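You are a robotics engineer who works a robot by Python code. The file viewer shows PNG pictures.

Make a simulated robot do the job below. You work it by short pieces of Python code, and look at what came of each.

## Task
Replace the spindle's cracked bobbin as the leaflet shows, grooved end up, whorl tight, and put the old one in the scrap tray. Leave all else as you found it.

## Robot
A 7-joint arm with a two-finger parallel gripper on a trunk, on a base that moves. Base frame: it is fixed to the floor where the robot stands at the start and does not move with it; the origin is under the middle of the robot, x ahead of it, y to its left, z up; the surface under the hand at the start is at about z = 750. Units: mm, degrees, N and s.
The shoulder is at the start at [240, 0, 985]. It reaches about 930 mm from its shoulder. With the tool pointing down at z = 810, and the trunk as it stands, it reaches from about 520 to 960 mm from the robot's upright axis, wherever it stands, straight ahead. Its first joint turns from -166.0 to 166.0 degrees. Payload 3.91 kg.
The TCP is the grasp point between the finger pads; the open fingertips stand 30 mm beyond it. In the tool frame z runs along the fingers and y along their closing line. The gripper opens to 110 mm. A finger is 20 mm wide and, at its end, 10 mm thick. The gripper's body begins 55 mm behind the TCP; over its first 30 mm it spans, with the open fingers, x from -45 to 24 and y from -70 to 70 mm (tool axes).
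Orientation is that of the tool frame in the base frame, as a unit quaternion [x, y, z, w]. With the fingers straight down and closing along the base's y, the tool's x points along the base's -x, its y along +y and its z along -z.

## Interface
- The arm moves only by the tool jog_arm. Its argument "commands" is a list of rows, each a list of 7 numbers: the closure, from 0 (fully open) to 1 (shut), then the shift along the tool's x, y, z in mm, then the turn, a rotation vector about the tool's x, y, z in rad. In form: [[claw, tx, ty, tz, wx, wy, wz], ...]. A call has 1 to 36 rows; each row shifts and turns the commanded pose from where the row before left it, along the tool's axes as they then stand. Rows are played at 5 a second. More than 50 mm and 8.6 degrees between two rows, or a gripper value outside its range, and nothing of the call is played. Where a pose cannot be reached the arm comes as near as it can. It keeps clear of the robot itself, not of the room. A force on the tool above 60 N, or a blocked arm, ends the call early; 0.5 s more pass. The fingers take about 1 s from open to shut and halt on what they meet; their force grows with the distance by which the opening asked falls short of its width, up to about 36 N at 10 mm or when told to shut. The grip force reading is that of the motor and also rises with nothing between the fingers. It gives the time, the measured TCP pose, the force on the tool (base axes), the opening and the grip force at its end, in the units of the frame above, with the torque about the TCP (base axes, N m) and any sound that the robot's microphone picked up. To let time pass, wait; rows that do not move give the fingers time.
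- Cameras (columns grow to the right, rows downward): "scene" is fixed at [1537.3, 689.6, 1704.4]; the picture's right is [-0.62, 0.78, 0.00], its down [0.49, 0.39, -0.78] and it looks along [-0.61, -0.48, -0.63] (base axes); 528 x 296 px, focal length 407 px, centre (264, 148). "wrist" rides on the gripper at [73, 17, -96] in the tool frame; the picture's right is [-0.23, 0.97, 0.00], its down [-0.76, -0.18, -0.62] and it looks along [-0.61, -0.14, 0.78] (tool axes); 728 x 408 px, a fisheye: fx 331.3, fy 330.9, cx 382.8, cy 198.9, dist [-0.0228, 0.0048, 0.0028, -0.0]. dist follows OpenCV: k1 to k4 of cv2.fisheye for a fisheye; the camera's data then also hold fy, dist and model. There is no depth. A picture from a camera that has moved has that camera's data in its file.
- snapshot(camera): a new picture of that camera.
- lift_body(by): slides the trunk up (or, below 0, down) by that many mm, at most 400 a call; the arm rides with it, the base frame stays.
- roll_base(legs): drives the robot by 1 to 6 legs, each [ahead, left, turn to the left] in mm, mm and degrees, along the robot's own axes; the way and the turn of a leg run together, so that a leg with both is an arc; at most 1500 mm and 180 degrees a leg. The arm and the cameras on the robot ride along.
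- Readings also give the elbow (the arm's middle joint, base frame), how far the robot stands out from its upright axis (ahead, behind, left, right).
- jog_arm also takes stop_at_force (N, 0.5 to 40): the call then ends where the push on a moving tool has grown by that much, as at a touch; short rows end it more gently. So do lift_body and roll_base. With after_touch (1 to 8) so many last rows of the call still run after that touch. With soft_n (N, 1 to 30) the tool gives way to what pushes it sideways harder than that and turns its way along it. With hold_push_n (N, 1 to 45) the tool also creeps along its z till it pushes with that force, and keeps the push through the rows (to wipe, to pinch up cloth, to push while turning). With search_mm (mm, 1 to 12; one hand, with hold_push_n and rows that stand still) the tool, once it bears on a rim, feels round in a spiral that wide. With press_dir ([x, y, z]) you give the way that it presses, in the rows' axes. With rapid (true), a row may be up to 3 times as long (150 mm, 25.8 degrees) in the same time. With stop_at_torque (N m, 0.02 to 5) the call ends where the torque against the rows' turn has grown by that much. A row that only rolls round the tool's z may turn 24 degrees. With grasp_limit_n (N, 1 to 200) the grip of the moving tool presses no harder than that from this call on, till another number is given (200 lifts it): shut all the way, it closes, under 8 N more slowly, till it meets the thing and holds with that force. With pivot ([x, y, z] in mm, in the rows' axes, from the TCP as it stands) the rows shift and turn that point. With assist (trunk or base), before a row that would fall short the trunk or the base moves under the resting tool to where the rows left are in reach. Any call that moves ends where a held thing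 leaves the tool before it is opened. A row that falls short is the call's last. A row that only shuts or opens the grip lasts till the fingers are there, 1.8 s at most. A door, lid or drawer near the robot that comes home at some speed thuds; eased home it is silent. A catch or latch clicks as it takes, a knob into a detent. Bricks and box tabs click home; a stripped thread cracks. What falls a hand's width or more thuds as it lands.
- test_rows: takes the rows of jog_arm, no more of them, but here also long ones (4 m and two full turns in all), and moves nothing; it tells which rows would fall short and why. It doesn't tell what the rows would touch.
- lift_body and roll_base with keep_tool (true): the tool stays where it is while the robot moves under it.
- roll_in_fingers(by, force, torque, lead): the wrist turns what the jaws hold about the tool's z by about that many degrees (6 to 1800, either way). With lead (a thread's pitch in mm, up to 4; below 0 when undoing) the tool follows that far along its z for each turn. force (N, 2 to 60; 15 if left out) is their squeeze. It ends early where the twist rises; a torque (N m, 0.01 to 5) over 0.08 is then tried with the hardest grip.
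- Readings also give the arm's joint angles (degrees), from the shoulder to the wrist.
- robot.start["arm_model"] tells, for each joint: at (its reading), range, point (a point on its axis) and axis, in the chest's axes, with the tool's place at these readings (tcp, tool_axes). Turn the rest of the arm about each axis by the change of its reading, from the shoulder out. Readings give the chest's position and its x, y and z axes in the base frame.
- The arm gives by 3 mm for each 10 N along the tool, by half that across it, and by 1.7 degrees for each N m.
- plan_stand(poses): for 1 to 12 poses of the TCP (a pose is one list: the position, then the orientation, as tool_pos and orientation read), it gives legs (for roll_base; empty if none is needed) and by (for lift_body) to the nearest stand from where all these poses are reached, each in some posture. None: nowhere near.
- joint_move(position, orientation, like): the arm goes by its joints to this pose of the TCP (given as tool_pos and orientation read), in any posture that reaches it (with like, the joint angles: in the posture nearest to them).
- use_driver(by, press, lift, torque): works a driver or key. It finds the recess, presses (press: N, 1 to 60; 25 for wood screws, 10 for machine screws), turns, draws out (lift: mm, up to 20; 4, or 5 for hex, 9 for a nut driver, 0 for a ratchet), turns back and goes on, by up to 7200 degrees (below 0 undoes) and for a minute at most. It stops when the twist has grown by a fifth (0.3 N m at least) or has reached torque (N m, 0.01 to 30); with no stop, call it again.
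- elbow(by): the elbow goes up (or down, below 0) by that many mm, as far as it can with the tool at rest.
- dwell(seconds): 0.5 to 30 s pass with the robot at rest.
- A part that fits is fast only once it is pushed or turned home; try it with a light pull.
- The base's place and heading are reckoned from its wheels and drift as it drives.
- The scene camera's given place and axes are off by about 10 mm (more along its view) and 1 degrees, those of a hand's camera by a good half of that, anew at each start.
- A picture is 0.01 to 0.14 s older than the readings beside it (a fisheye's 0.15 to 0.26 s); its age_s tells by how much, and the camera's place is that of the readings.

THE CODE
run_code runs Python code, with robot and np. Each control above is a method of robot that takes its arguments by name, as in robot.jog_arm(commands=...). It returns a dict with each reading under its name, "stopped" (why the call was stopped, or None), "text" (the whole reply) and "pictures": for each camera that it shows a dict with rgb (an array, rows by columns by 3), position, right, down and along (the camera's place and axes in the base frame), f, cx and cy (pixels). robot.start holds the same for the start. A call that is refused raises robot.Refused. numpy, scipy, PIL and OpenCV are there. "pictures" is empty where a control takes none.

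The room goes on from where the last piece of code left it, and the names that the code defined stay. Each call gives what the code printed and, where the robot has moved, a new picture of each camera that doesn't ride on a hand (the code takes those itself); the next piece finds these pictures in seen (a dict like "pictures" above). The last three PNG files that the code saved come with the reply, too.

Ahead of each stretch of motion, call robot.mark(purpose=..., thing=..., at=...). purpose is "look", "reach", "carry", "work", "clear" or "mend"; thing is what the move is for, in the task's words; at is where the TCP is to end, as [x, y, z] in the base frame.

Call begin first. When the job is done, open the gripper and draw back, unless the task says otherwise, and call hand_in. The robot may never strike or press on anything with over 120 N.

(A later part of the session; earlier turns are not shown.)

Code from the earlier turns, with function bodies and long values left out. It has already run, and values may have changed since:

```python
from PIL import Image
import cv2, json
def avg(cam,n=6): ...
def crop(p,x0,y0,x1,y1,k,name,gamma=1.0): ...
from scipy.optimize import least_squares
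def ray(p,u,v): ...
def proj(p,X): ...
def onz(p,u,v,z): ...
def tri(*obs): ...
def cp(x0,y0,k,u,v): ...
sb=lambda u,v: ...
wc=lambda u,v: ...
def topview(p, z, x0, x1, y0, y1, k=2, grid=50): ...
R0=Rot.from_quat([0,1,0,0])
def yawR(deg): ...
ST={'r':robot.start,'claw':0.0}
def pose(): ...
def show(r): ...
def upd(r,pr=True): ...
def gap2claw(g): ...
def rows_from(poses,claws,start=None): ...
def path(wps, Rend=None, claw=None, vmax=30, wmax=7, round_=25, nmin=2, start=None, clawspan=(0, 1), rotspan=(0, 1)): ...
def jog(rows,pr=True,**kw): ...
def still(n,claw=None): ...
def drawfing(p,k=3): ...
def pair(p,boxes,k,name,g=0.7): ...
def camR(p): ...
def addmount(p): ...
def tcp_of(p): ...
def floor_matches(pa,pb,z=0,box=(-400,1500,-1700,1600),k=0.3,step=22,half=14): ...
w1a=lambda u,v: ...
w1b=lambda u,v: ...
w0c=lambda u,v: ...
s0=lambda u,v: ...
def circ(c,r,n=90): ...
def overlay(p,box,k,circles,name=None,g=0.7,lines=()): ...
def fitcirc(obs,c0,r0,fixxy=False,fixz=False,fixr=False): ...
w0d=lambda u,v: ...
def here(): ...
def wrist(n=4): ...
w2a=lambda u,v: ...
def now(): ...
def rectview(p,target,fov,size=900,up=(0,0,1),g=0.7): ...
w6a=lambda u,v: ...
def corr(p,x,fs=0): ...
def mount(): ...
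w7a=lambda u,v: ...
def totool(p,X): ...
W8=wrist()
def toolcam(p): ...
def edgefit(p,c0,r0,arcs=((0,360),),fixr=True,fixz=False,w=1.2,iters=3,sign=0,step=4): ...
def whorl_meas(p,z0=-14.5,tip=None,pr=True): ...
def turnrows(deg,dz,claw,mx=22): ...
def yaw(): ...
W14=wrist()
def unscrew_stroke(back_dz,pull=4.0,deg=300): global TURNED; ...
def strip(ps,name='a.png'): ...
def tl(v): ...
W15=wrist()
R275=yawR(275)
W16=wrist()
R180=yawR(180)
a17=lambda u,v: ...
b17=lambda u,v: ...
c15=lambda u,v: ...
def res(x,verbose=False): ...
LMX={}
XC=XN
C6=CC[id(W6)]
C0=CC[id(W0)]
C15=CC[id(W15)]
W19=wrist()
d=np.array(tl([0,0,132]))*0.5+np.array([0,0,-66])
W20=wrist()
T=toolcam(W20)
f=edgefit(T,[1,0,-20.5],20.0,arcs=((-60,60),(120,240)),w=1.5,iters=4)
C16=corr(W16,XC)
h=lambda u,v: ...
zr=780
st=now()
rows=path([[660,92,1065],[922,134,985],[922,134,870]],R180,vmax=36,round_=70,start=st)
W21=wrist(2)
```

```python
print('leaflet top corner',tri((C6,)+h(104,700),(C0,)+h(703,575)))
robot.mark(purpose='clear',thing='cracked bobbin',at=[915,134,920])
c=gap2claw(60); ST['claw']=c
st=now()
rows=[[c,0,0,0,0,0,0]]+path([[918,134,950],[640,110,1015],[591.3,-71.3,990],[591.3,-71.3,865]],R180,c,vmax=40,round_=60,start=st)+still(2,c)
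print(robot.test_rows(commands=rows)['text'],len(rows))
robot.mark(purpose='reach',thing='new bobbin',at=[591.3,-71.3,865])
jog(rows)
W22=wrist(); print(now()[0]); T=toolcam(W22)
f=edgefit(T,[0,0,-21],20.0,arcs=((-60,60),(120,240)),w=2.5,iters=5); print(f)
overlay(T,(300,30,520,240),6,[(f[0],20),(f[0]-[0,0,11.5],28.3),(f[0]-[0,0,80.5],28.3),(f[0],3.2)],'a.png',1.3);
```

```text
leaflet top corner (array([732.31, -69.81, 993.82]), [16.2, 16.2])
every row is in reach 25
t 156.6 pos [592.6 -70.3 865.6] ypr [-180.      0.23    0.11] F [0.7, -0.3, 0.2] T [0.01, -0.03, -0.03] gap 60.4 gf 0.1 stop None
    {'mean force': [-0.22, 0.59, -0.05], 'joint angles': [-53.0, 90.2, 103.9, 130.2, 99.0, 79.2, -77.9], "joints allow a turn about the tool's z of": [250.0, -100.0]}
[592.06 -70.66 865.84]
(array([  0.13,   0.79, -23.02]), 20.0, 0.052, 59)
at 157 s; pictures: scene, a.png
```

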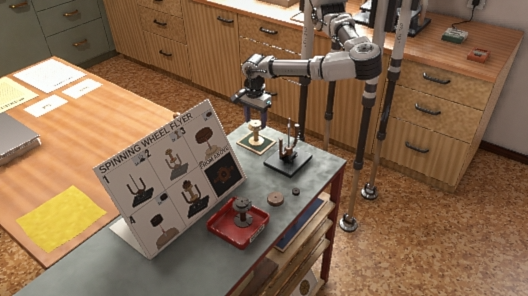

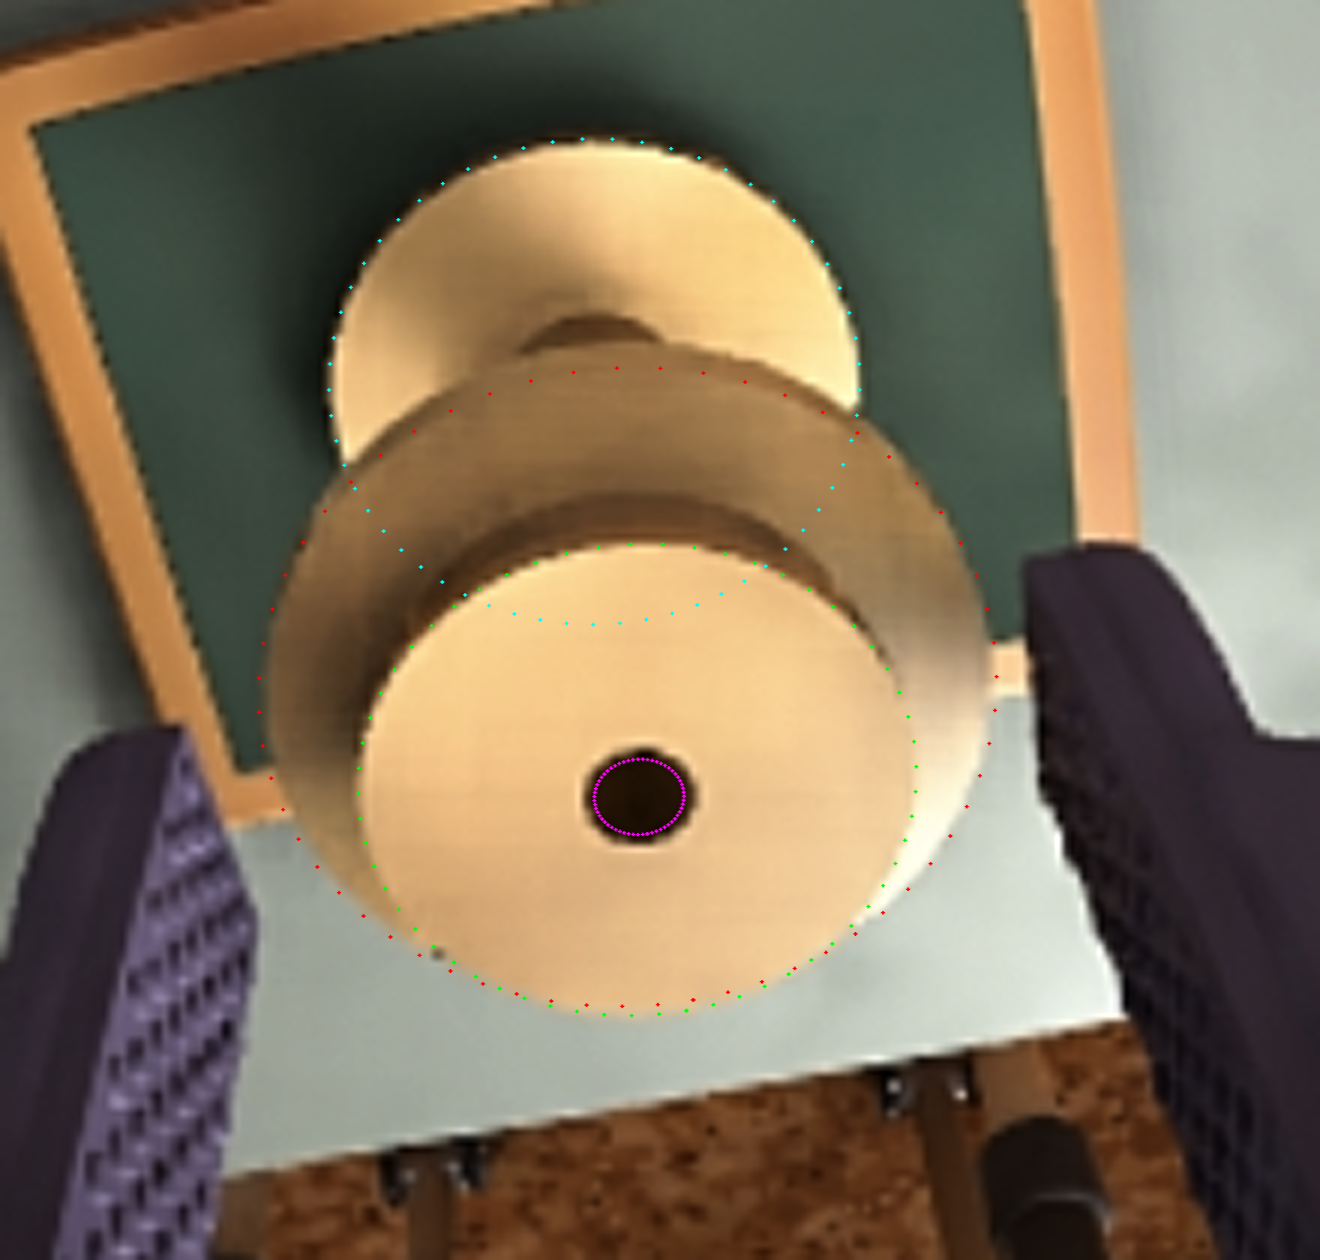

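```python
r=jog([[gap2claw(54),0,0.75,2.6,0,0,0],[1,0,0,0,0,0,0]]+still(2,1),grasp_limit_n=30)
def bob_meas(p,pr=True,z0=-20.4):
    T=toolcam(p); f=edgefit(T,[0,0,z0],20.0,arcs=((-60,60),(120,240)),w=2,iters=5)
    g=edgefit(T,f[0]-[0,0,80.5],28.3,arcs=((100,260),),w=2,iters=4,fixr=False,fixz=True)
    if pr: print('top',f,'low flange',g)
    return f[0],g[0]
W23=wrist(); print(now()[0]); bob_meas(W23); print('old:'); bob_meas(W20); bob_meas(W22,z0=-23)
crop(W23,300,30,520,240,5,'a.png',1.2);
```

```text
t 158.3 pos [592.1 -71.1 863.6] ypr [-180.      0.23    0.11] F [0.4, 0.2, -0.2] T [0.01, 0.02, -0.04] gap 37.4 gf 26.8 stop None
    {'mean force': [0.0, 0.27, -0.26], 'joint angles': [-53.0, 90.1, 104.2, 130.0, 99.3, 79.0, -78.0], "joints allow a turn about the tool's z of": [250.0, -100.0]}
[591.64 -71.74 863.17]
top (array([  0.83,  -0.14, -20.11]), 20.0, 0.049, 57) low flange (array([   1.1 ,   -0.4 , -100.61]), 28.08, 0.052, 40)
old:
top (array([  1.1 ,  -0.18, -19.92]), 20.0, 0.057, 57) low flange (array([   1.37,   -0.05, -100.42]), 28.49, 0.099, 32)
top (array([  0.14,   0.79, -23.04]), 20.0, 0.054, 59) low flange (array([   0.4 ,    0.74, -103.54]), 28.14, 0.056, 40)
at 158 s; pictures: scene, a.png
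```

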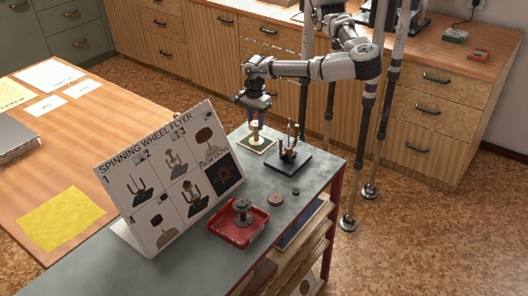

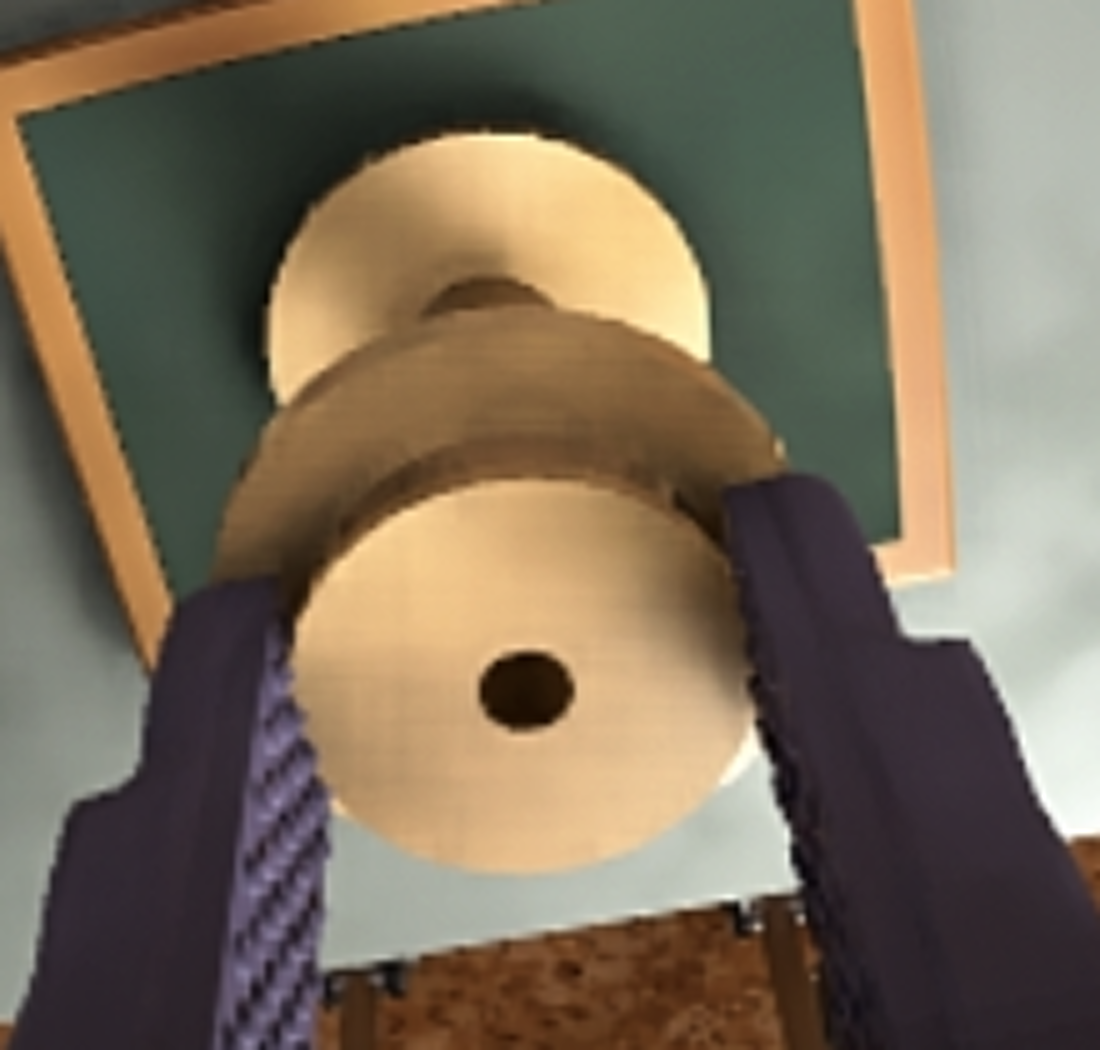

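```python
robot.mark(purpose='carry',thing='new bobbin, onto the spindle',at=[609.4,85.5,1052])
st=now()
rows=path([[592,-66,1066],[609.4,85.5,1066],[609.4,85.5,1051]],R180,vmax=34,round_=70,start=st)+still(2,1)
print(robot.test_rows(commands=rows)['text'],len(rows))
jog(rows)
W24=wrist(); print(now()[0]); bob_meas(W24)
Image.fromarray(np.hstack([crop(p,320,0,560,130,3,'b.png',0.8) for p in (W20,W24)])).save('a.png')
C24=corr(W24,XC)
overlay(C24,(310,0,590,160),5,[(LMX['arm2'],7),([608.5,85.75,815],9),([608.5,85.75,805],15)]+[(LMX[k],1) for k in ('m1','m2','m3','m4')],'b.png');
```

```text
every row is in reach 16
t 161.6 pos [ 609.5   86.1 1054. ] ypr [-180.     -0.23   -0.11] F [-0.9, -0.2, -0.9] T [0.03, 0.01, 0.03] gap 37.4 gf 27.4 stop None
    {'mean force': [-0.1, 0.28, -0.8], 'joint angles': [-76.5, 97.6, 76.0, 125.0, 75.5, 97.1, -50.2], "joints allow a turn about the tool's z of": [220.0, -120.0]}
[ 608.95   85.81 1053.61]
top (array([  0.7 ,  -0.13, -19.89]), 20.0, 0.059, 53) low flange (array([  -0.2 ,   -0.29, -100.39]), 27.59, 0.137, 33)
at 162 s; pictures: scene, a.png, b.png
```

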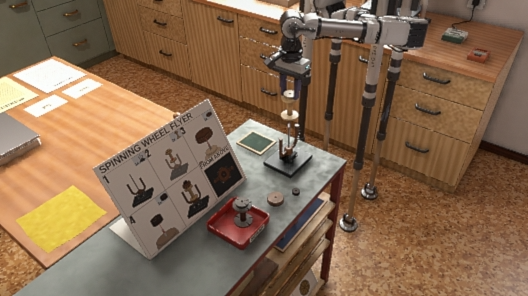

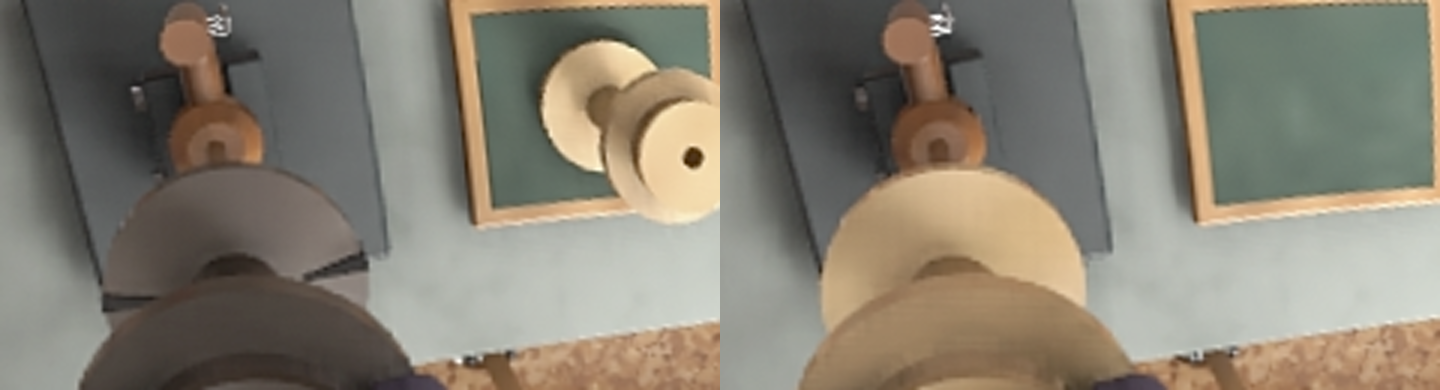

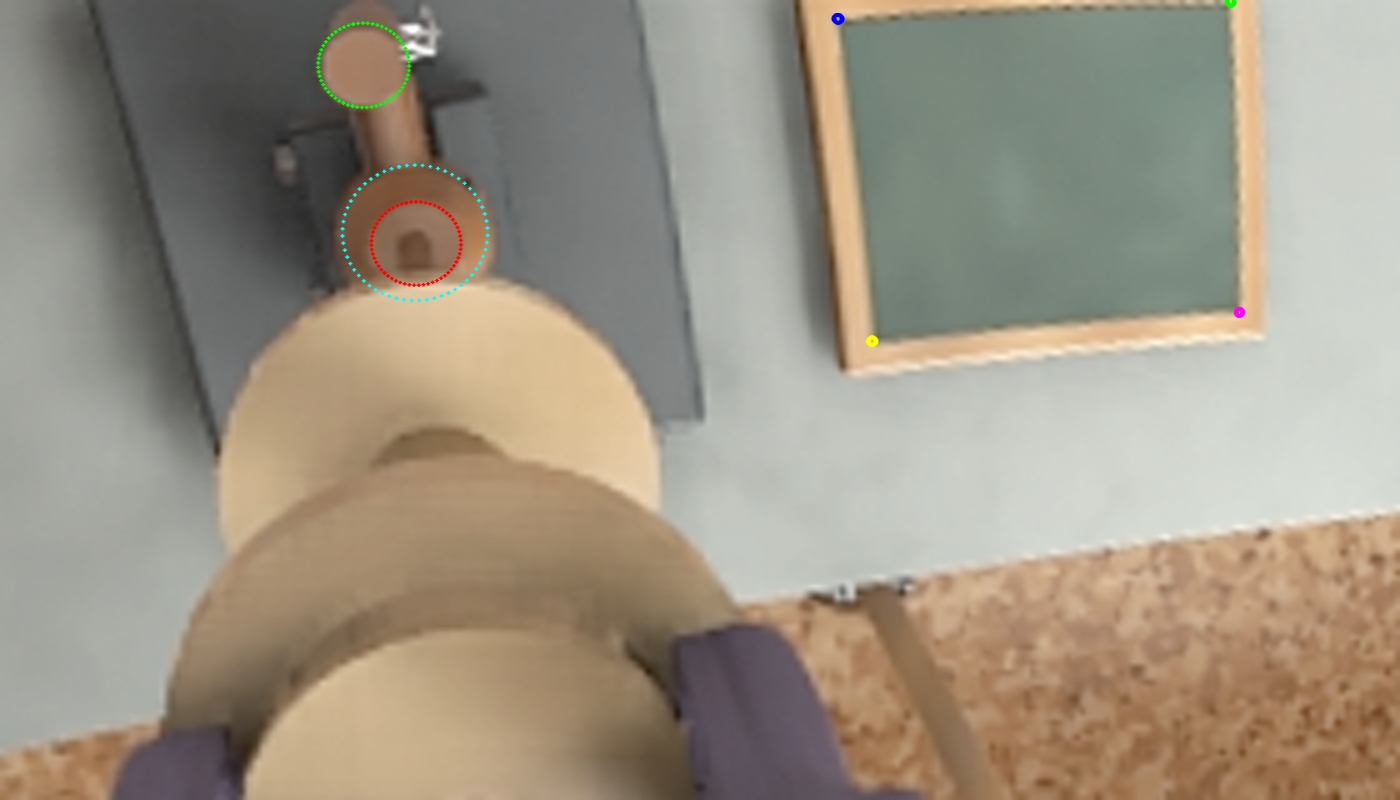

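```python
robot.mark(purpose='carry',thing='new bobbin, down the spindle',at=[609.2,85.6,922])
d=np.array(tl([0,0,-135]))*0.5+np.array([0,0,67.5])
rows=[[1]+list(d/27)+[0,0,0]]*27+still(1,1)
r=jog(rows,stop_at_force=4)
W25=wrist(); print(now()[0]); bob_meas(W25)
Image.fromarray(np.hstack([crop(p,320,30,500,240,4,'a.png',0.9) for p in (W19,W25)])).save('a.png')
```

```text
t 167.7 pos [609.1  87.  922.1] ypr [-179.89   -0.23   -0.  ] F [0.6, -0.4, 1.1] T [-0.05, 0.01, 0.02] gap 37.4 gf 27.4 stop stopped in row 28: the force on the tool changed by as much as was asked; the commanded pose now lies on the row's line, as far along as the tool got
    {'joint angles': [-77.0, 88.3, 93.4, 127.5, 93.4, 88.4, -50.7], "joints allow a turn about the tool's z of": [220.0, -120.0], 'stopped in row 28': "the force on the tool changed by as much as was asked; the commanded pose now lies on the row's line, as far along as the tool got"}
[609.02  86.18 921.64]
top (array([  0.72,  -0.11, -19.92]), 20.0, 0.096, 53) low flange (array([   0.6 ,   -0.33, -100.42]), 27.9, 0.175, 34)
at 168 s; pictures: scene, a.png
```

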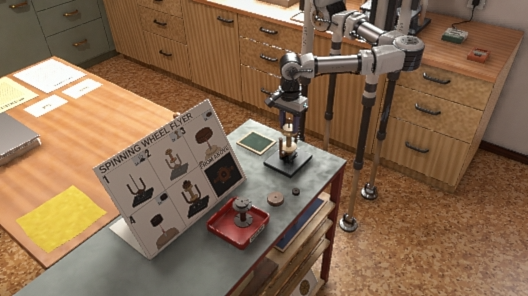

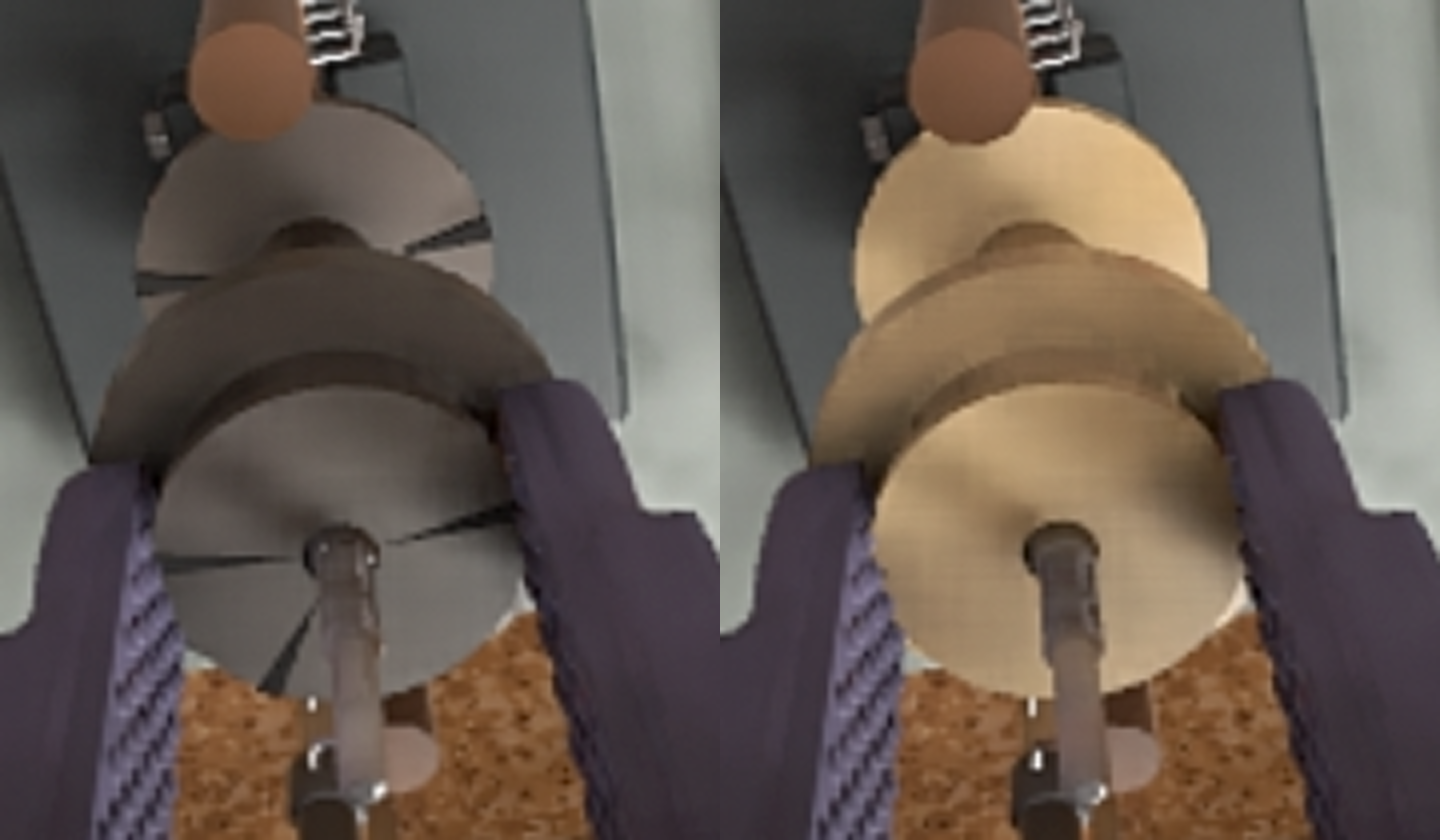

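```python
C21=corr(W21,XC); wp=onz(C21,*h(798,499),765.3); print(wp, edgefit(C21,wp,24.6,fixz=True,w=2))
WP=np.array([wp[0],wp[1],0]); print(tcp_of(W16)[0])
robot.mark(purpose='clear',thing='new bobbin',at=[612,88,985])
c=gap2claw(52); ST['claw']=c
st=now()
rows=[[c,0,0,0,0,0,0]]+path([[st[0][0],st[0][1],1000],[790,162,960],[790,162,800]],R275,gap2claw(68),vmax=36,wmax=8,round_=35,start=st,rotspan=(0.12,0.85),clawspan=(0.3,0.31))+still(2,gap2claw(68))
print(robot.test_rows(commands=rows)['text'],len(rows))
robot.mark(purpose='reach',thing='whorl',at=[790,162,800])
jog(rows)
W26=wrist(); print(now()[0]); T=toolcam(W26)
z=765.3-now()[0][2]
f=edgefit(T,[0,0,z],24.6,arcs=((-60,60),(120,240)),w=3.5,iters=6); print(z,f)
overlay(T,(300,30,520,240),6,[(f[0],24.6),(f[0]-[0,0,16],27),(f[0],3)],'a.png',0.7);
```

```text
[790.77 159.22 765.3 ] (array([790.44, 159.29, 765.3 ]), 24.6, 0.255, 80)
[790.01 161.95 791.49]
every row is in reach 25
t 173.3 pos [790.5 161.8 800.9] ypr [-85.22  -0.16  -0.17] F [-0.3, 0.9, -0.8] T [0.0, -0.05, -0.02] gap 68.5 gf 0.0 stop None
    {'mean force': [-0.18, -0.31, 0.16], 'joint angles': [-57.6, 79.6, 100.3, 80.7, 98.5, 78.4, -119.7], "joints allow a turn about the tool's z of": [290.0, -50.0]}
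[790.67 161.65 800.19]
-34.88715921329083 (array([ -0.46,  -0.57, -32.75]), 24.6, 0.048, 59)
at 173 s; pictures: scene, a.png
```

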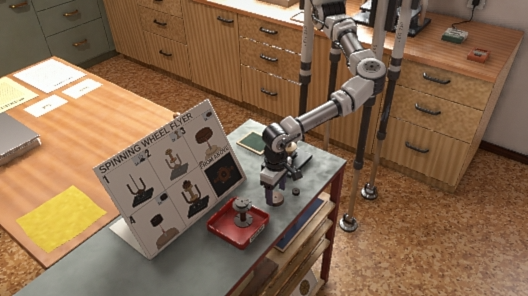

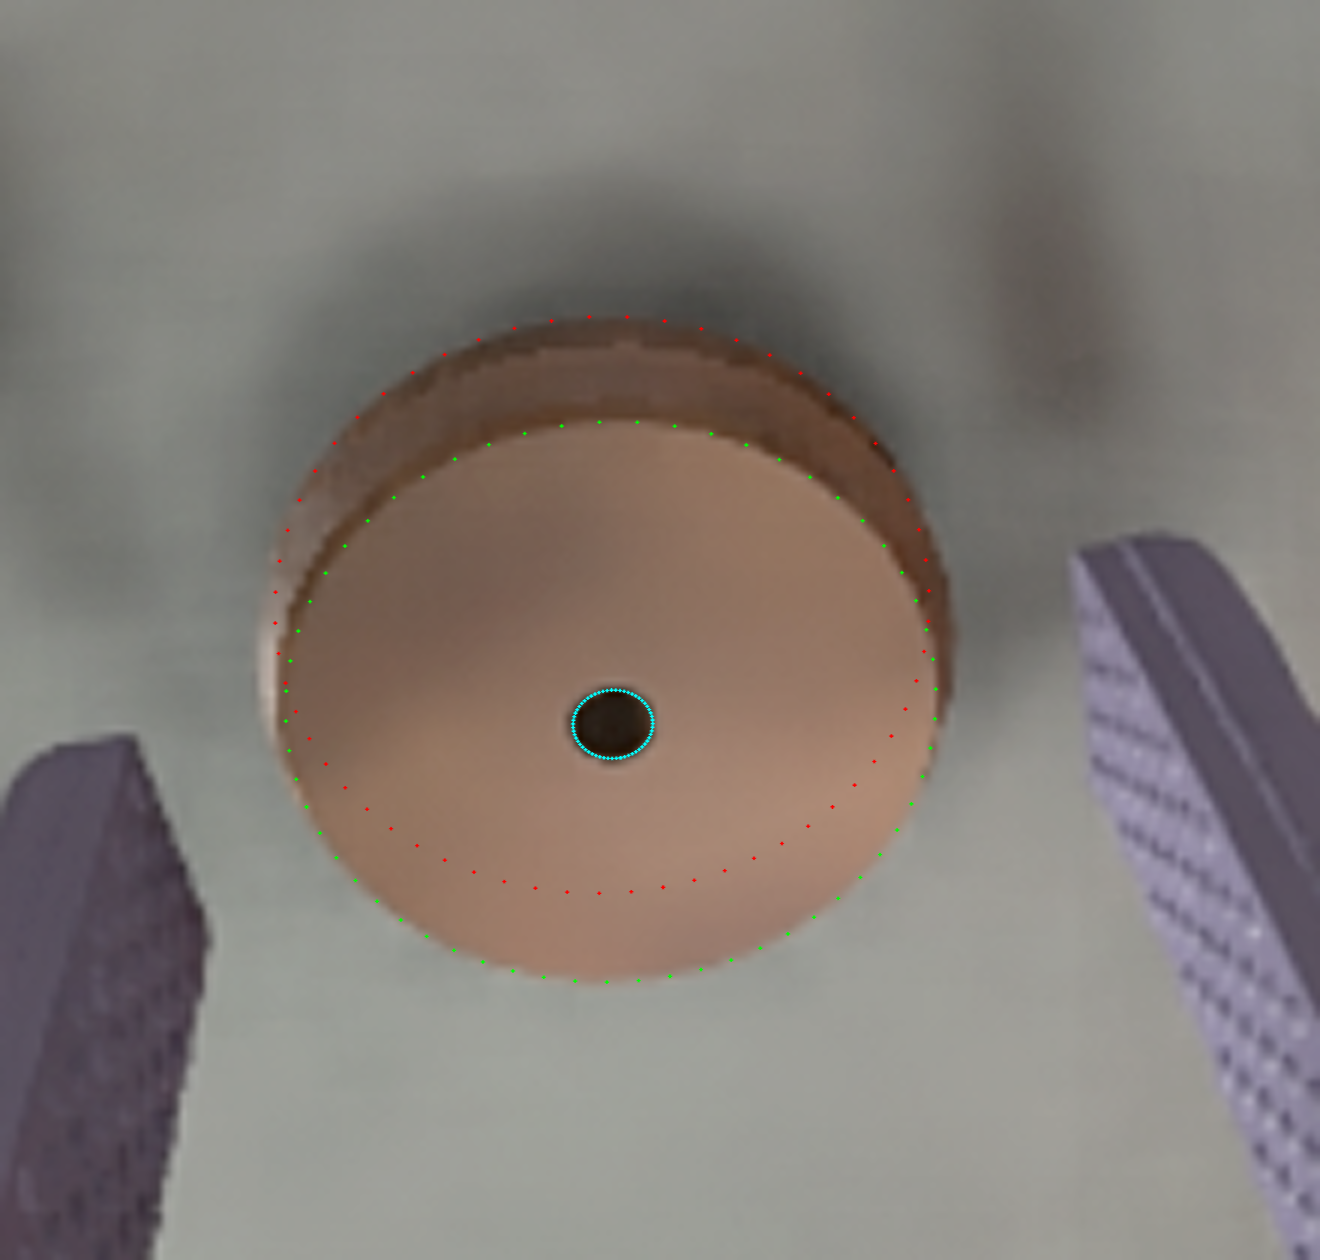

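```python
robot.mark(purpose='reach',thing='whorl',at=[790.3,161.5,781.5])
c=ST['claw']
rows=[[c,-0.1,-0.2,6,0,0,0],[c,-0.1,-0.2,7,0,0,0],[c,-0.1,-0.2,4,0,0,0],[c,0,0,1.7,0,0,0]]+still(1,c)
r=jog(rows,stop_at_force=5)
r=jog([[1,0,0,0,0,0,0]]+still(2,1),grasp_limit_n=30)
W27=wrist(); print(now()[0]); whorl_meas(W27); crop(W27,300,30,520,240,5,'a.png',0.7);
```

```text
t 174.6 pos [791.5 161.8 782.3] ypr [-85.22  -0.16  -0.17] F [-0.3, -0.1, 0.0] T [0.0, 0.0, -0.01] gap 68.5 gf 0.0 stop None
    {'joint angles': [-57.2, 78.2, 101.4, 79.4, 99.5, 76.9, -119.3], "joints allow a turn about the tool's z of": [290.0, -50.0]}
t 176.0 pos [791.5 161.8 782.1] ypr [-85.22  -0.16  -0.17] F [0.0, -0.3, 0.8] T [0.02, -0.01, -0.06] gap 52.5 gf 27.4 stop None
    {'mean force': [-0.04, -0.11, 0.18], 'joint angles': [-57.2, 78.2, 101.4, 79.4, 99.5, 76.9, -119.3], "joints allow a turn about the tool's z of": [290.0, -50.0]}
[791.09 162.01 781.99]
whorl in hand [ -0.54   0.04 -14.46] 0.052 60
at 176 s; pictures: scene, a.png
```

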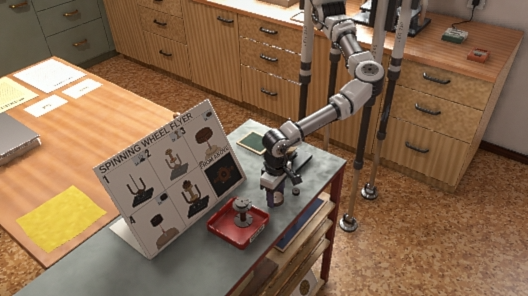

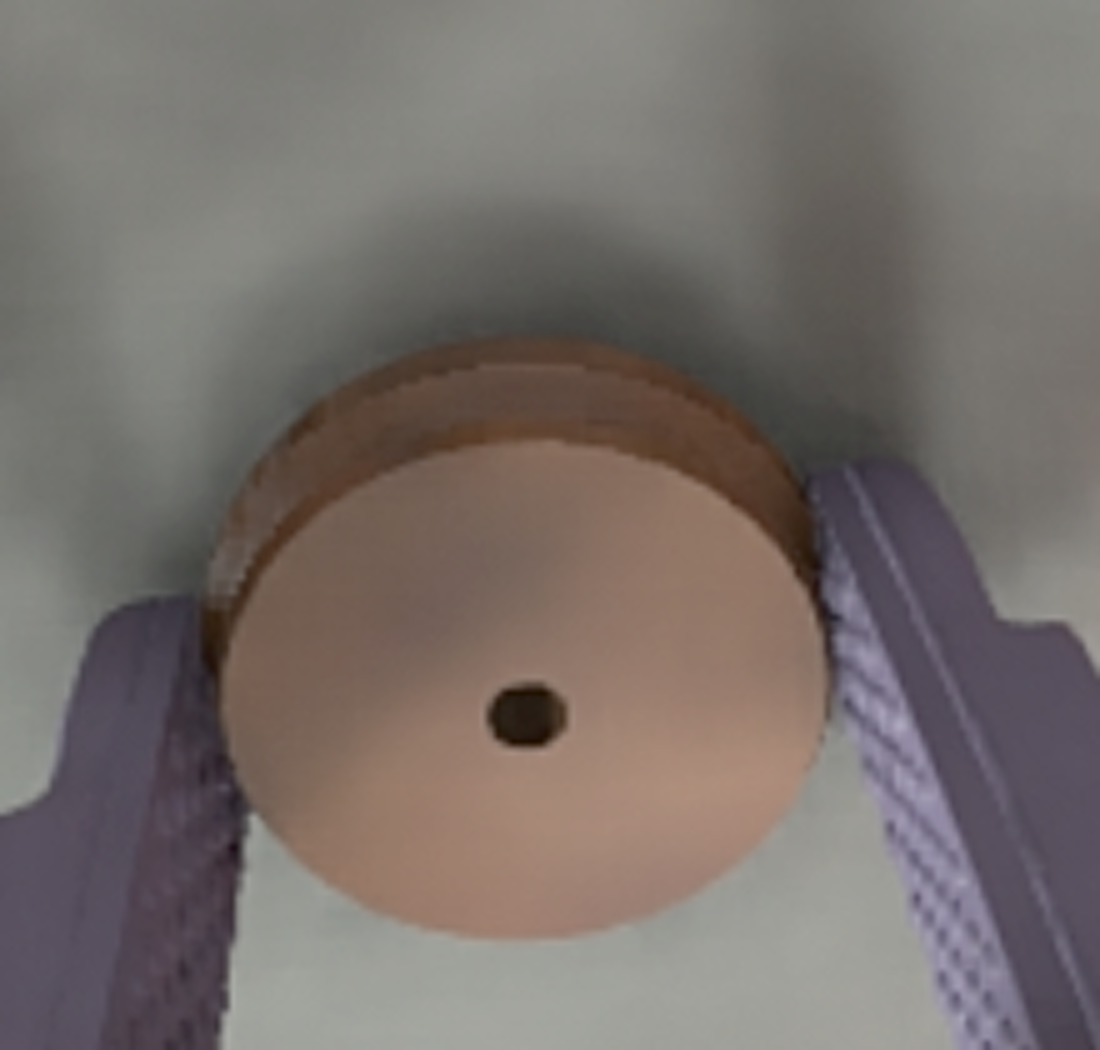

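```python
robot.mark(purpose='carry',thing='whorl, onto the spindle',at=[608.5,85.8,975])
st=now()
rows=path([[785,160,960],[608.5,85.8,1005],[608.5,85.8,976]],R275,vmax=34,round_=60,start=st)+still(2,1)
print(robot.test_rows(commands=rows)['text'],len(rows))
jog(rows)
W28=wrist(6); print(now()[0]); whorl_meas(W28); C28=corr(W28,XC)
overlay(C28,(300,50,510,240),6,[(LMX['arm2'],7),(LMX['armtop'],7),([608.5,85.75,902],20),([608.5,85.75,890.5],28.3)]+[(LMX[k],1) for k in ('m1','m2','m3','m4')],'b.png');
```

```text
every row is in reach 18
t 179.7 pos [607.9  84.  973.9] ypr [-84.65  -0.16  -0.01] F [-1.1, -0.4, 0.1] T [0.03, 0.01, 0.03] gap 52.5 gf 27.0 stop None
    {'mean force': [-0.07, 0.09, -0.15], 'joint angles': [-77.0, 93.1, 87.4, 128.0, 85.9, 90.0, -146.5], "joints allow a turn about the tool's z of": [310.0, -20.0]}
[608.09  83.87 973.89]
whorl in hand [ -0.48   0.01 -14.51] 0.052 57
at 180 s; pictures: scene, b.png
```

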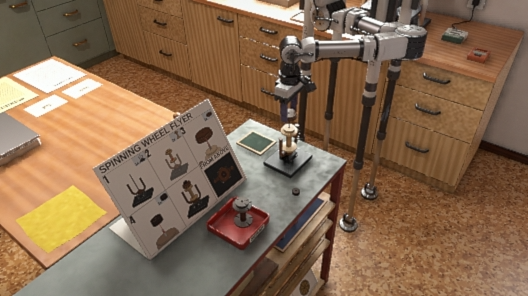

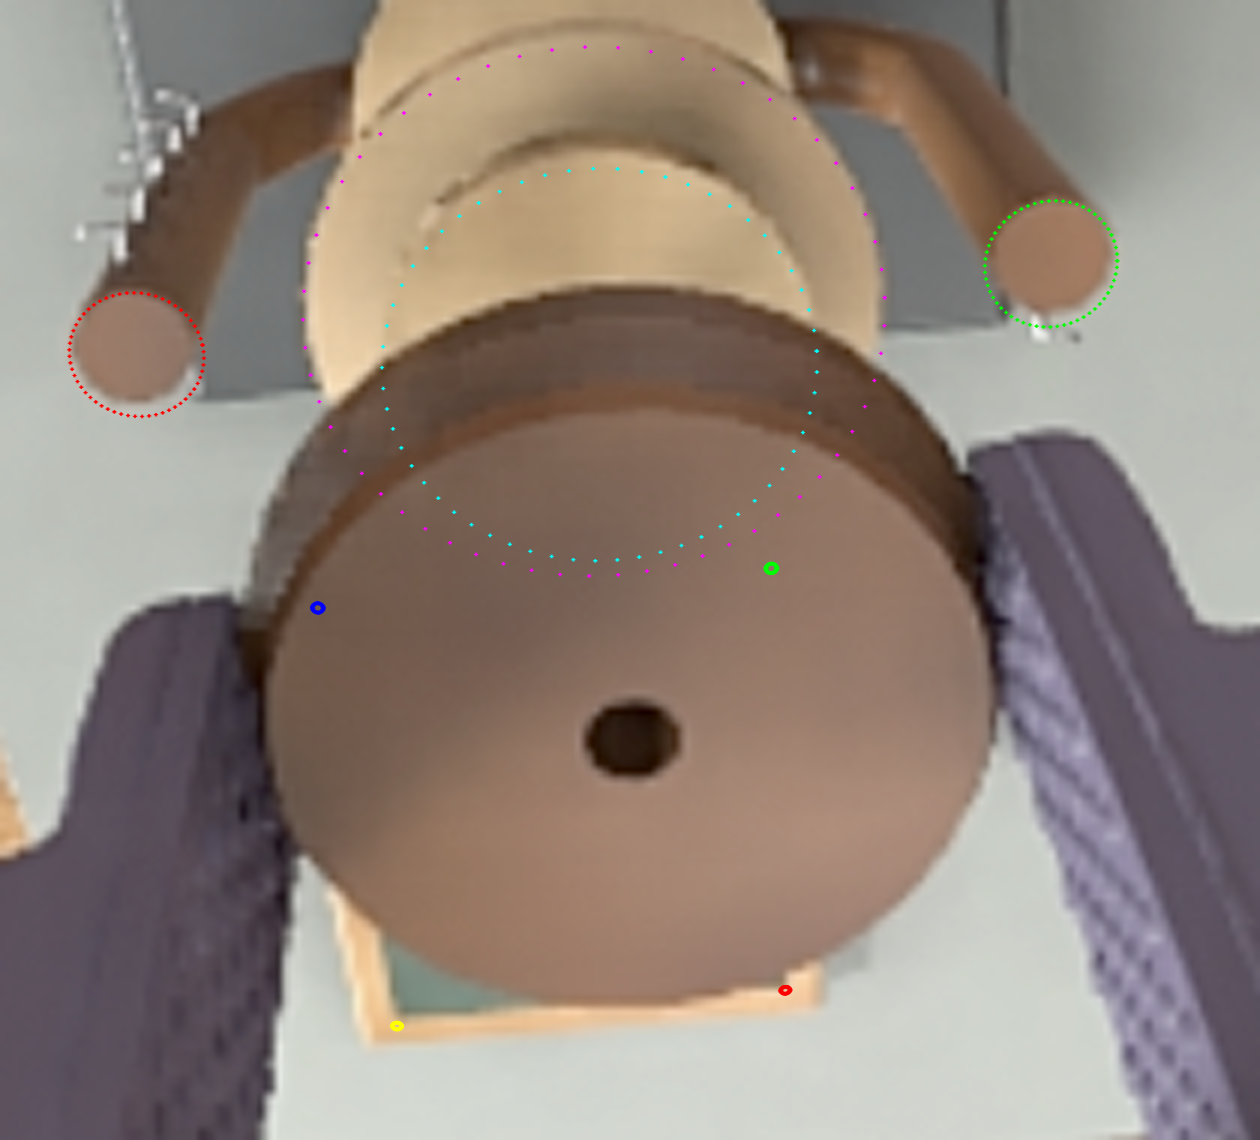

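```python
def tmatch(pa,uva,pb,uvb,half=9,s=6,k=4):
    def patch(p,uv,hh):
        g=cv2.cvtColor(p['rgb'],cv2.COLOR_RGB2GRAY).astype(np.float32)
        t=np.arange(-hh*k,hh*k+1)/k; U,V=np.meshgrid(uv[0]+t,uv[1]+t)
        return cv2.remap(g,U.astype(np.float32),V.astype(np.float32),cv2.INTER_CUBIC)
    m=cv2.matchTemplate(patch(pb,uvb,half+s),patch(pa,uva,half),cv2.TM_CCOEFF_NORMED); j,i=np.unravel_index(m.argmax(),m.shape)
    return np.array(uvb)+np.array([i,j])/k-s, m.max()
def locate(p,obs,ref=None,refC=None,pr=True):
    F=floor_matches(ref,p)[::2] if ref is not None else []
    XF=np.array([onz(refC,a[0],a[1],0) for a,b in F]); UF=np.array([b for a,b in F])
    def f(n):
        C=corr(corr(p,n),XC); out=[n[:3]/1.5,n[3:]/0.2]
        out+= [(proj(C,X)[0]-uv)/0.25 for X,uv in obs]
        if len(F): out.append((proj(C,XF)-UF).ravel()/0.6)
        return np.concatenate(out)
    so=least_squares(f,np.zeros(6),loss='soft_l1'); q=corr(p,so.x); t,Rr=tcp_of(q)
    if pr: print('located tcp',t,'ypr',(Rr*R0.inv()).as_euler('ZYX',degrees=True),'nfloor',len(F),'res',so.fun[6:6+2*len(obs)]*0.25)
    return t,Rr,corr(q,XC)
o28=lambda u,v:cp(300,50,6,u,v)
obs=[]
for k,uv15,half in (('armtop',c15(148,304),12),('arm2',c15(1059,207),12),('m1',c15(410,962),5)):
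    uv,sc=tmatch(W15,uv15,W28,proj(C28,LMX[k])[0],half); print(k,uv,sc); obs.append((LMX[k],uv))
print(o28(133,346),o28(1052,254))
t,Rr,C28L=locate(W28,obs,W15,C15)
print('hole bottom xy', t+Rr.apply([-0.3,0,32.7]))
print('pulley',edgefit(C28L,[608.5,85.75,902],20,arcs=((40,150),),fixz=True,w=2.5,sign=-1))
print('old pulley',edgefit(C15,[608.5,85.75,902],20,arcs=((50,140),),fixz=True,w=2.5,sign=-1))
```

```text
armtop [321.72 107.24] 0.98841065
arm2 [474.77  92.35] 0.9529676
m1 [365.43 219.51] 0.9367217
(321.75, 107.25) (474.91666666666663, 91.91666666666666)
located tcp [608.34  82.75 972.94] ypr [-84.78  -0.36  -0.05] nfloor 69 res [-0.31  0.19  0.26 -0.37  0.15 -0.06]
hole bottom xy [608.36  82.25 940.24]
pulley (array([608.74,  86.42, 902.  ]), 20.0, 0.122, 26)
old pulley (array([608.81,  85.54, 902.  ]), 20.0, 0.187, 23)
at 180 s; pictures: none, as the robot has not moved
```

```python
def loc275(p):
    C=corr(p,XC); obs=[]
    for k,uv15,half in (('armtop',c15(148,304),12),('arm2',c15(1059,207),12)):
        uv,sc=tmatch(W15,uv15,p,proj(C,LMX[k])[0],half); obs.append((LMX[k],uv))
    return locate(p,obs,W15,C15)
r=jog([[1]+tl([0.1,1.7,0])+[0,0,0]]*2+still(2,1))
W29=wrist(6); t,Rr,CL=loc275(W29); print('hole bottom xy', t+Rr.apply([-0.3,0,32.7]))
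print('pulley',edgefit(CL,[608.5,85.75,902],20,arcs=((40,150),),fixz=True,w=2.5,sign=-1))
```

```text
t 180.6 pos [608.6  86.8 973.3] ypr [-84.65  -0.16  -0.01] F [0.0, 1.4, 0.1] T [0.03, -0.01, 0.02] gap 52.5 gf 27.0 stop None
    {'mean force': [-0.6, 0.3, -0.14], 'joint angles': [-77.3, 93.1, 87.5, 127.7, 85.9, 90.0, -145.8], "joints allow a turn about the tool's z of": [310.0, -20.0]}
located tcp [609.26  86.11 973.03] ypr [-84.79  -0.33  -0.  ] nfloor 70 res [ 0.06 -0.06 -0.07  0.02]
hole bottom xy [609.3   85.63 940.33]
pulley (array([608.37,  86.15, 902.  ]), 20.0, 0.122, 28)
at 181 s; pictures: scene
```

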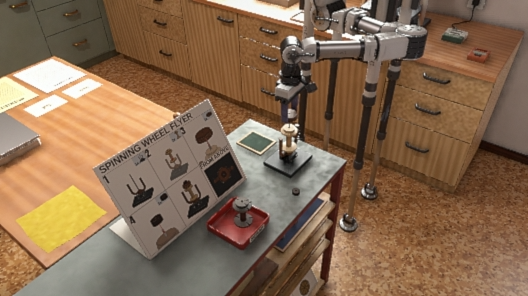

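```python
robot.mark(purpose='carry',thing='whorl, down to the thread',at=[608.5,85.8,938])
rows=[[1]+tl([-0.7,0.1,-1.5])+[0,0,0]]+[[1,0,0,2.0,0,0,0]]*4+[[1,0,0,3.0,0,0,0]]*10+still(1,1)
r=jog(rows,stop_at_force=3.5)
W30=wrist(4); print(now()[0]); whorl_meas(W30)
Image.fromarray(np.hstack([crop(p,320,50,490,240,4,'a.png',0.7) for p in (W14,W30)])).save('a.png')
```

```text
t 183.1 pos [607.   88.5 958.5] ypr [-84.65  -0.25   0.07] F [2.9, -2.2, -0.2] T [-0.09, -0.06, 0.01] gap 52.5 gf 27.4 stop stopped in row 10: the force on the tool changed by as much as was asked; the commanded pose now lies on the row's line, as far along as the tool got
    {'joint angles': [-77.7, 92.0, 89.9, 128.2, 88.2, 88.6, -145.8], "joints allow a turn about the tool's z of": [310.0, -20.0], 'stopped in row 10': "the force on the tool changed by as much as was asked; the commanded pose now lies on the row's line, as far along as the tool got"}
[607.21  87.9  957.58]
whorl in hand [ -0.45   0.04 -14.57] 0.049 59
at 183 s; pictures: scene, a.png
```

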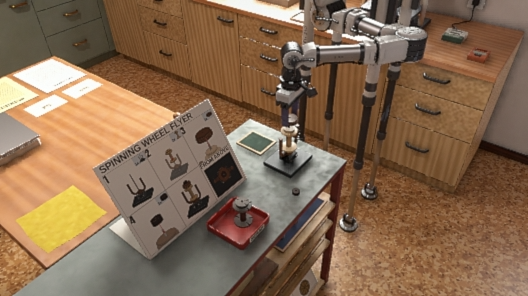

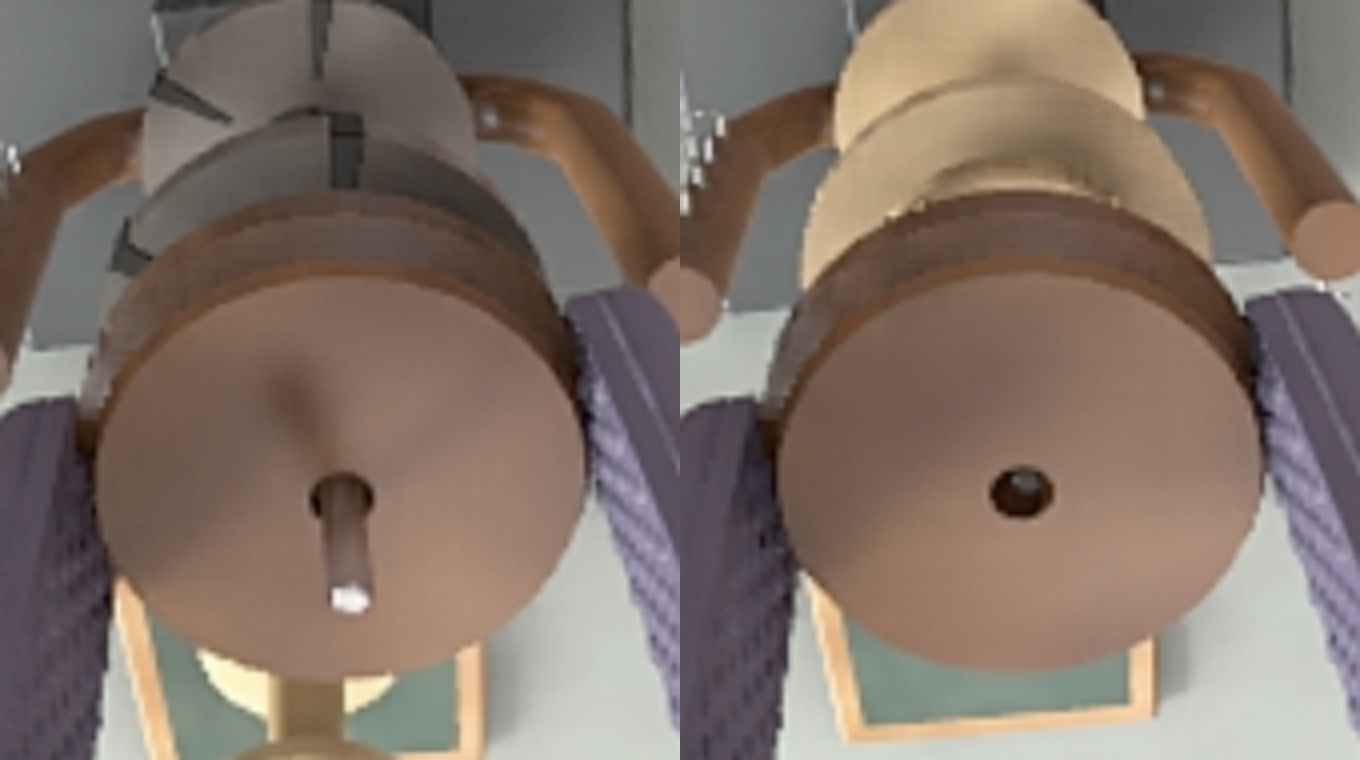

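```python
t,Rr,CL=loc275(W30)
rows=[[1]+tl([0.9,-0.9,-1.0])+[0,0,0]]+[[1]+tl([0.05,-0.05,-2.5])+[0,0,0]]*9+still(2,1)
r=jog(rows,stop_at_force=5)
W31=wrist(4); print(now()[0]); whorl_meas(W31); t,Rr,CL=loc275(W31)
Image.fromarray(np.hstack([crop(p,320,50,490,240,4,'a.png',0.7) for p in (W14,W31)])).save('a.png')
```

```text
located tcp [607.74  85.66 953.92] ypr [-84.7   -0.23  -0.07] nfloor 55 res [-0.02 -0.28  0.03  0.35]
t 185.7 pos [608.   86.6 938.5] ypr [-84.65  -0.08  -0.08] F [0.2, 0.4, 0.5] T [-0.02, 0.01, 0.01] gap 52.5 gf 27.1 stop stopped in row 10: the force on the tool changed by as much as was asked; the commanded pose now lies on the row's line, as far along as the tool got
    {'joint angles': [-77.2, 91.0, 92.4, 127.9, 90.6, 87.4, -146.1], "joints allow a turn about the tool's z of": [310.0, -20.0], 'stopped in row 10': "the force on the tool changed by as much as was asked; the commanded pose now lies on the row's line, as far along as the tool got"}
[607.86  86.02 938.21]
whorl in hand [ -0.58   0.05 -14.47] 0.05 59
located tcp [608.55  83.88 934.87] ypr [-84.72  -0.21  -0.16] nfloor 41 res [ 0.05 -0.77 -0.06  0.44]
at 186 s; pictures: scene, a.png
```

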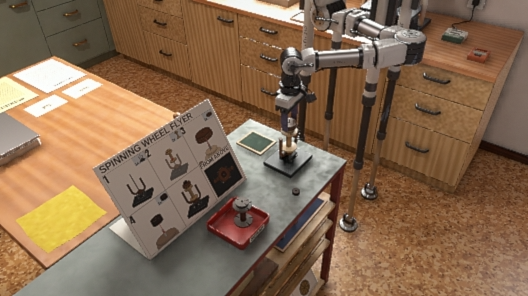

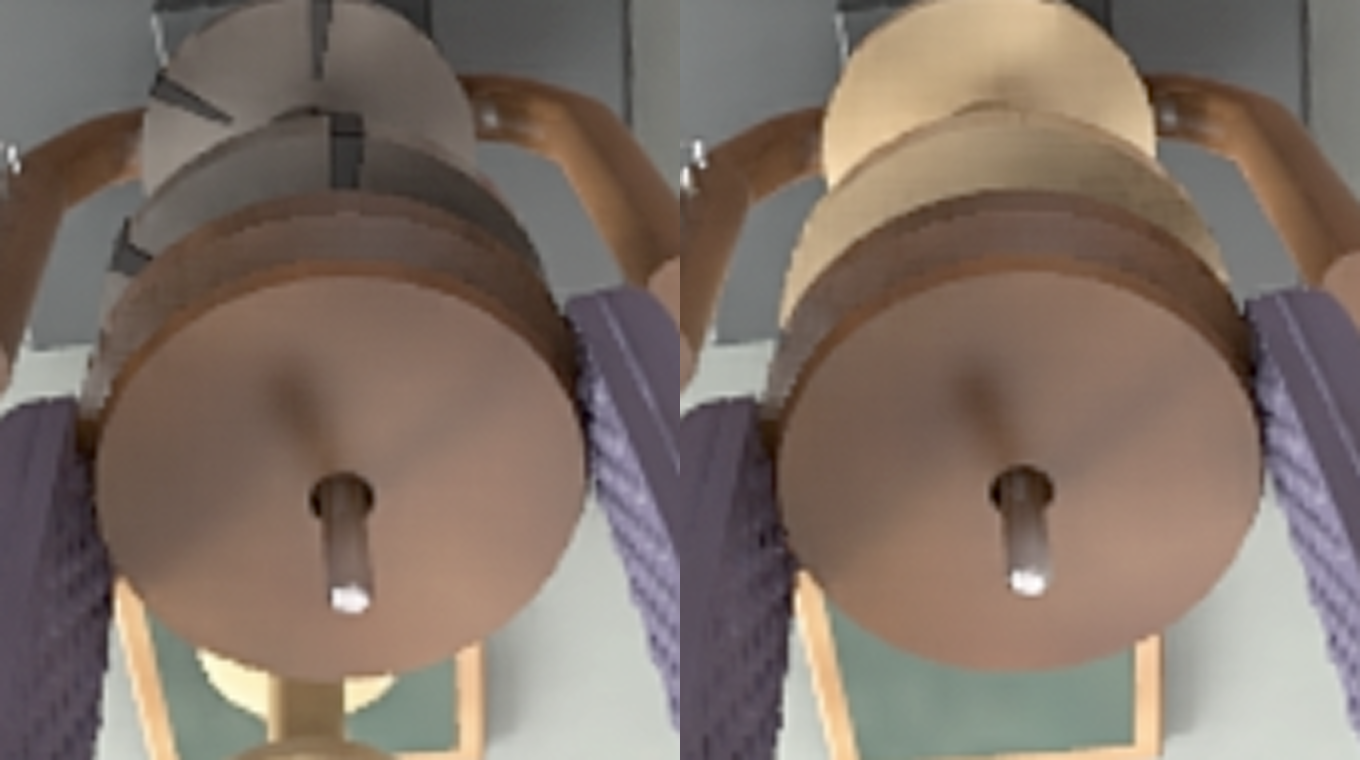

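```python
robot.mark(purpose='work',thing='whorl: screw it on',at=[608.3,86,935.5])
rows=[[1,0,0,1.5,0,0,0]]+turnrows(300,0.7,1,20)+still(3,1)
print(robot.test_rows(commands=rows)['text'])
r=jog(rows,grasp_limit_n=22,stop_at_torque=0.15); ON=300
W32=wrist(3); whorl_meas(W32); WS2=[W8,W31,W32]; strip(WS2)
```

```text
every row is in reach
t 189.7 pos [607.3  87.6 937.7] ypr [-24.82  -0.14  -0.09] F [-1.7, -1.4, -0.2] T [-0.12, 0.13, 0.03] gap 52.4 gf 22.0 stop None
    {'mean force': [-2.04, -1.62, 0.14], 'joint angles': [-77.2, 93.3, 93.0, 128.2, 89.2, 85.5, 154.0], "joints allow a turn about the tool's z of": [10.0, -320.0]}
whorl in hand [ -0.56   0.04 -14.47] 0.054 60
at 190 s; pictures: scene, a.png
```

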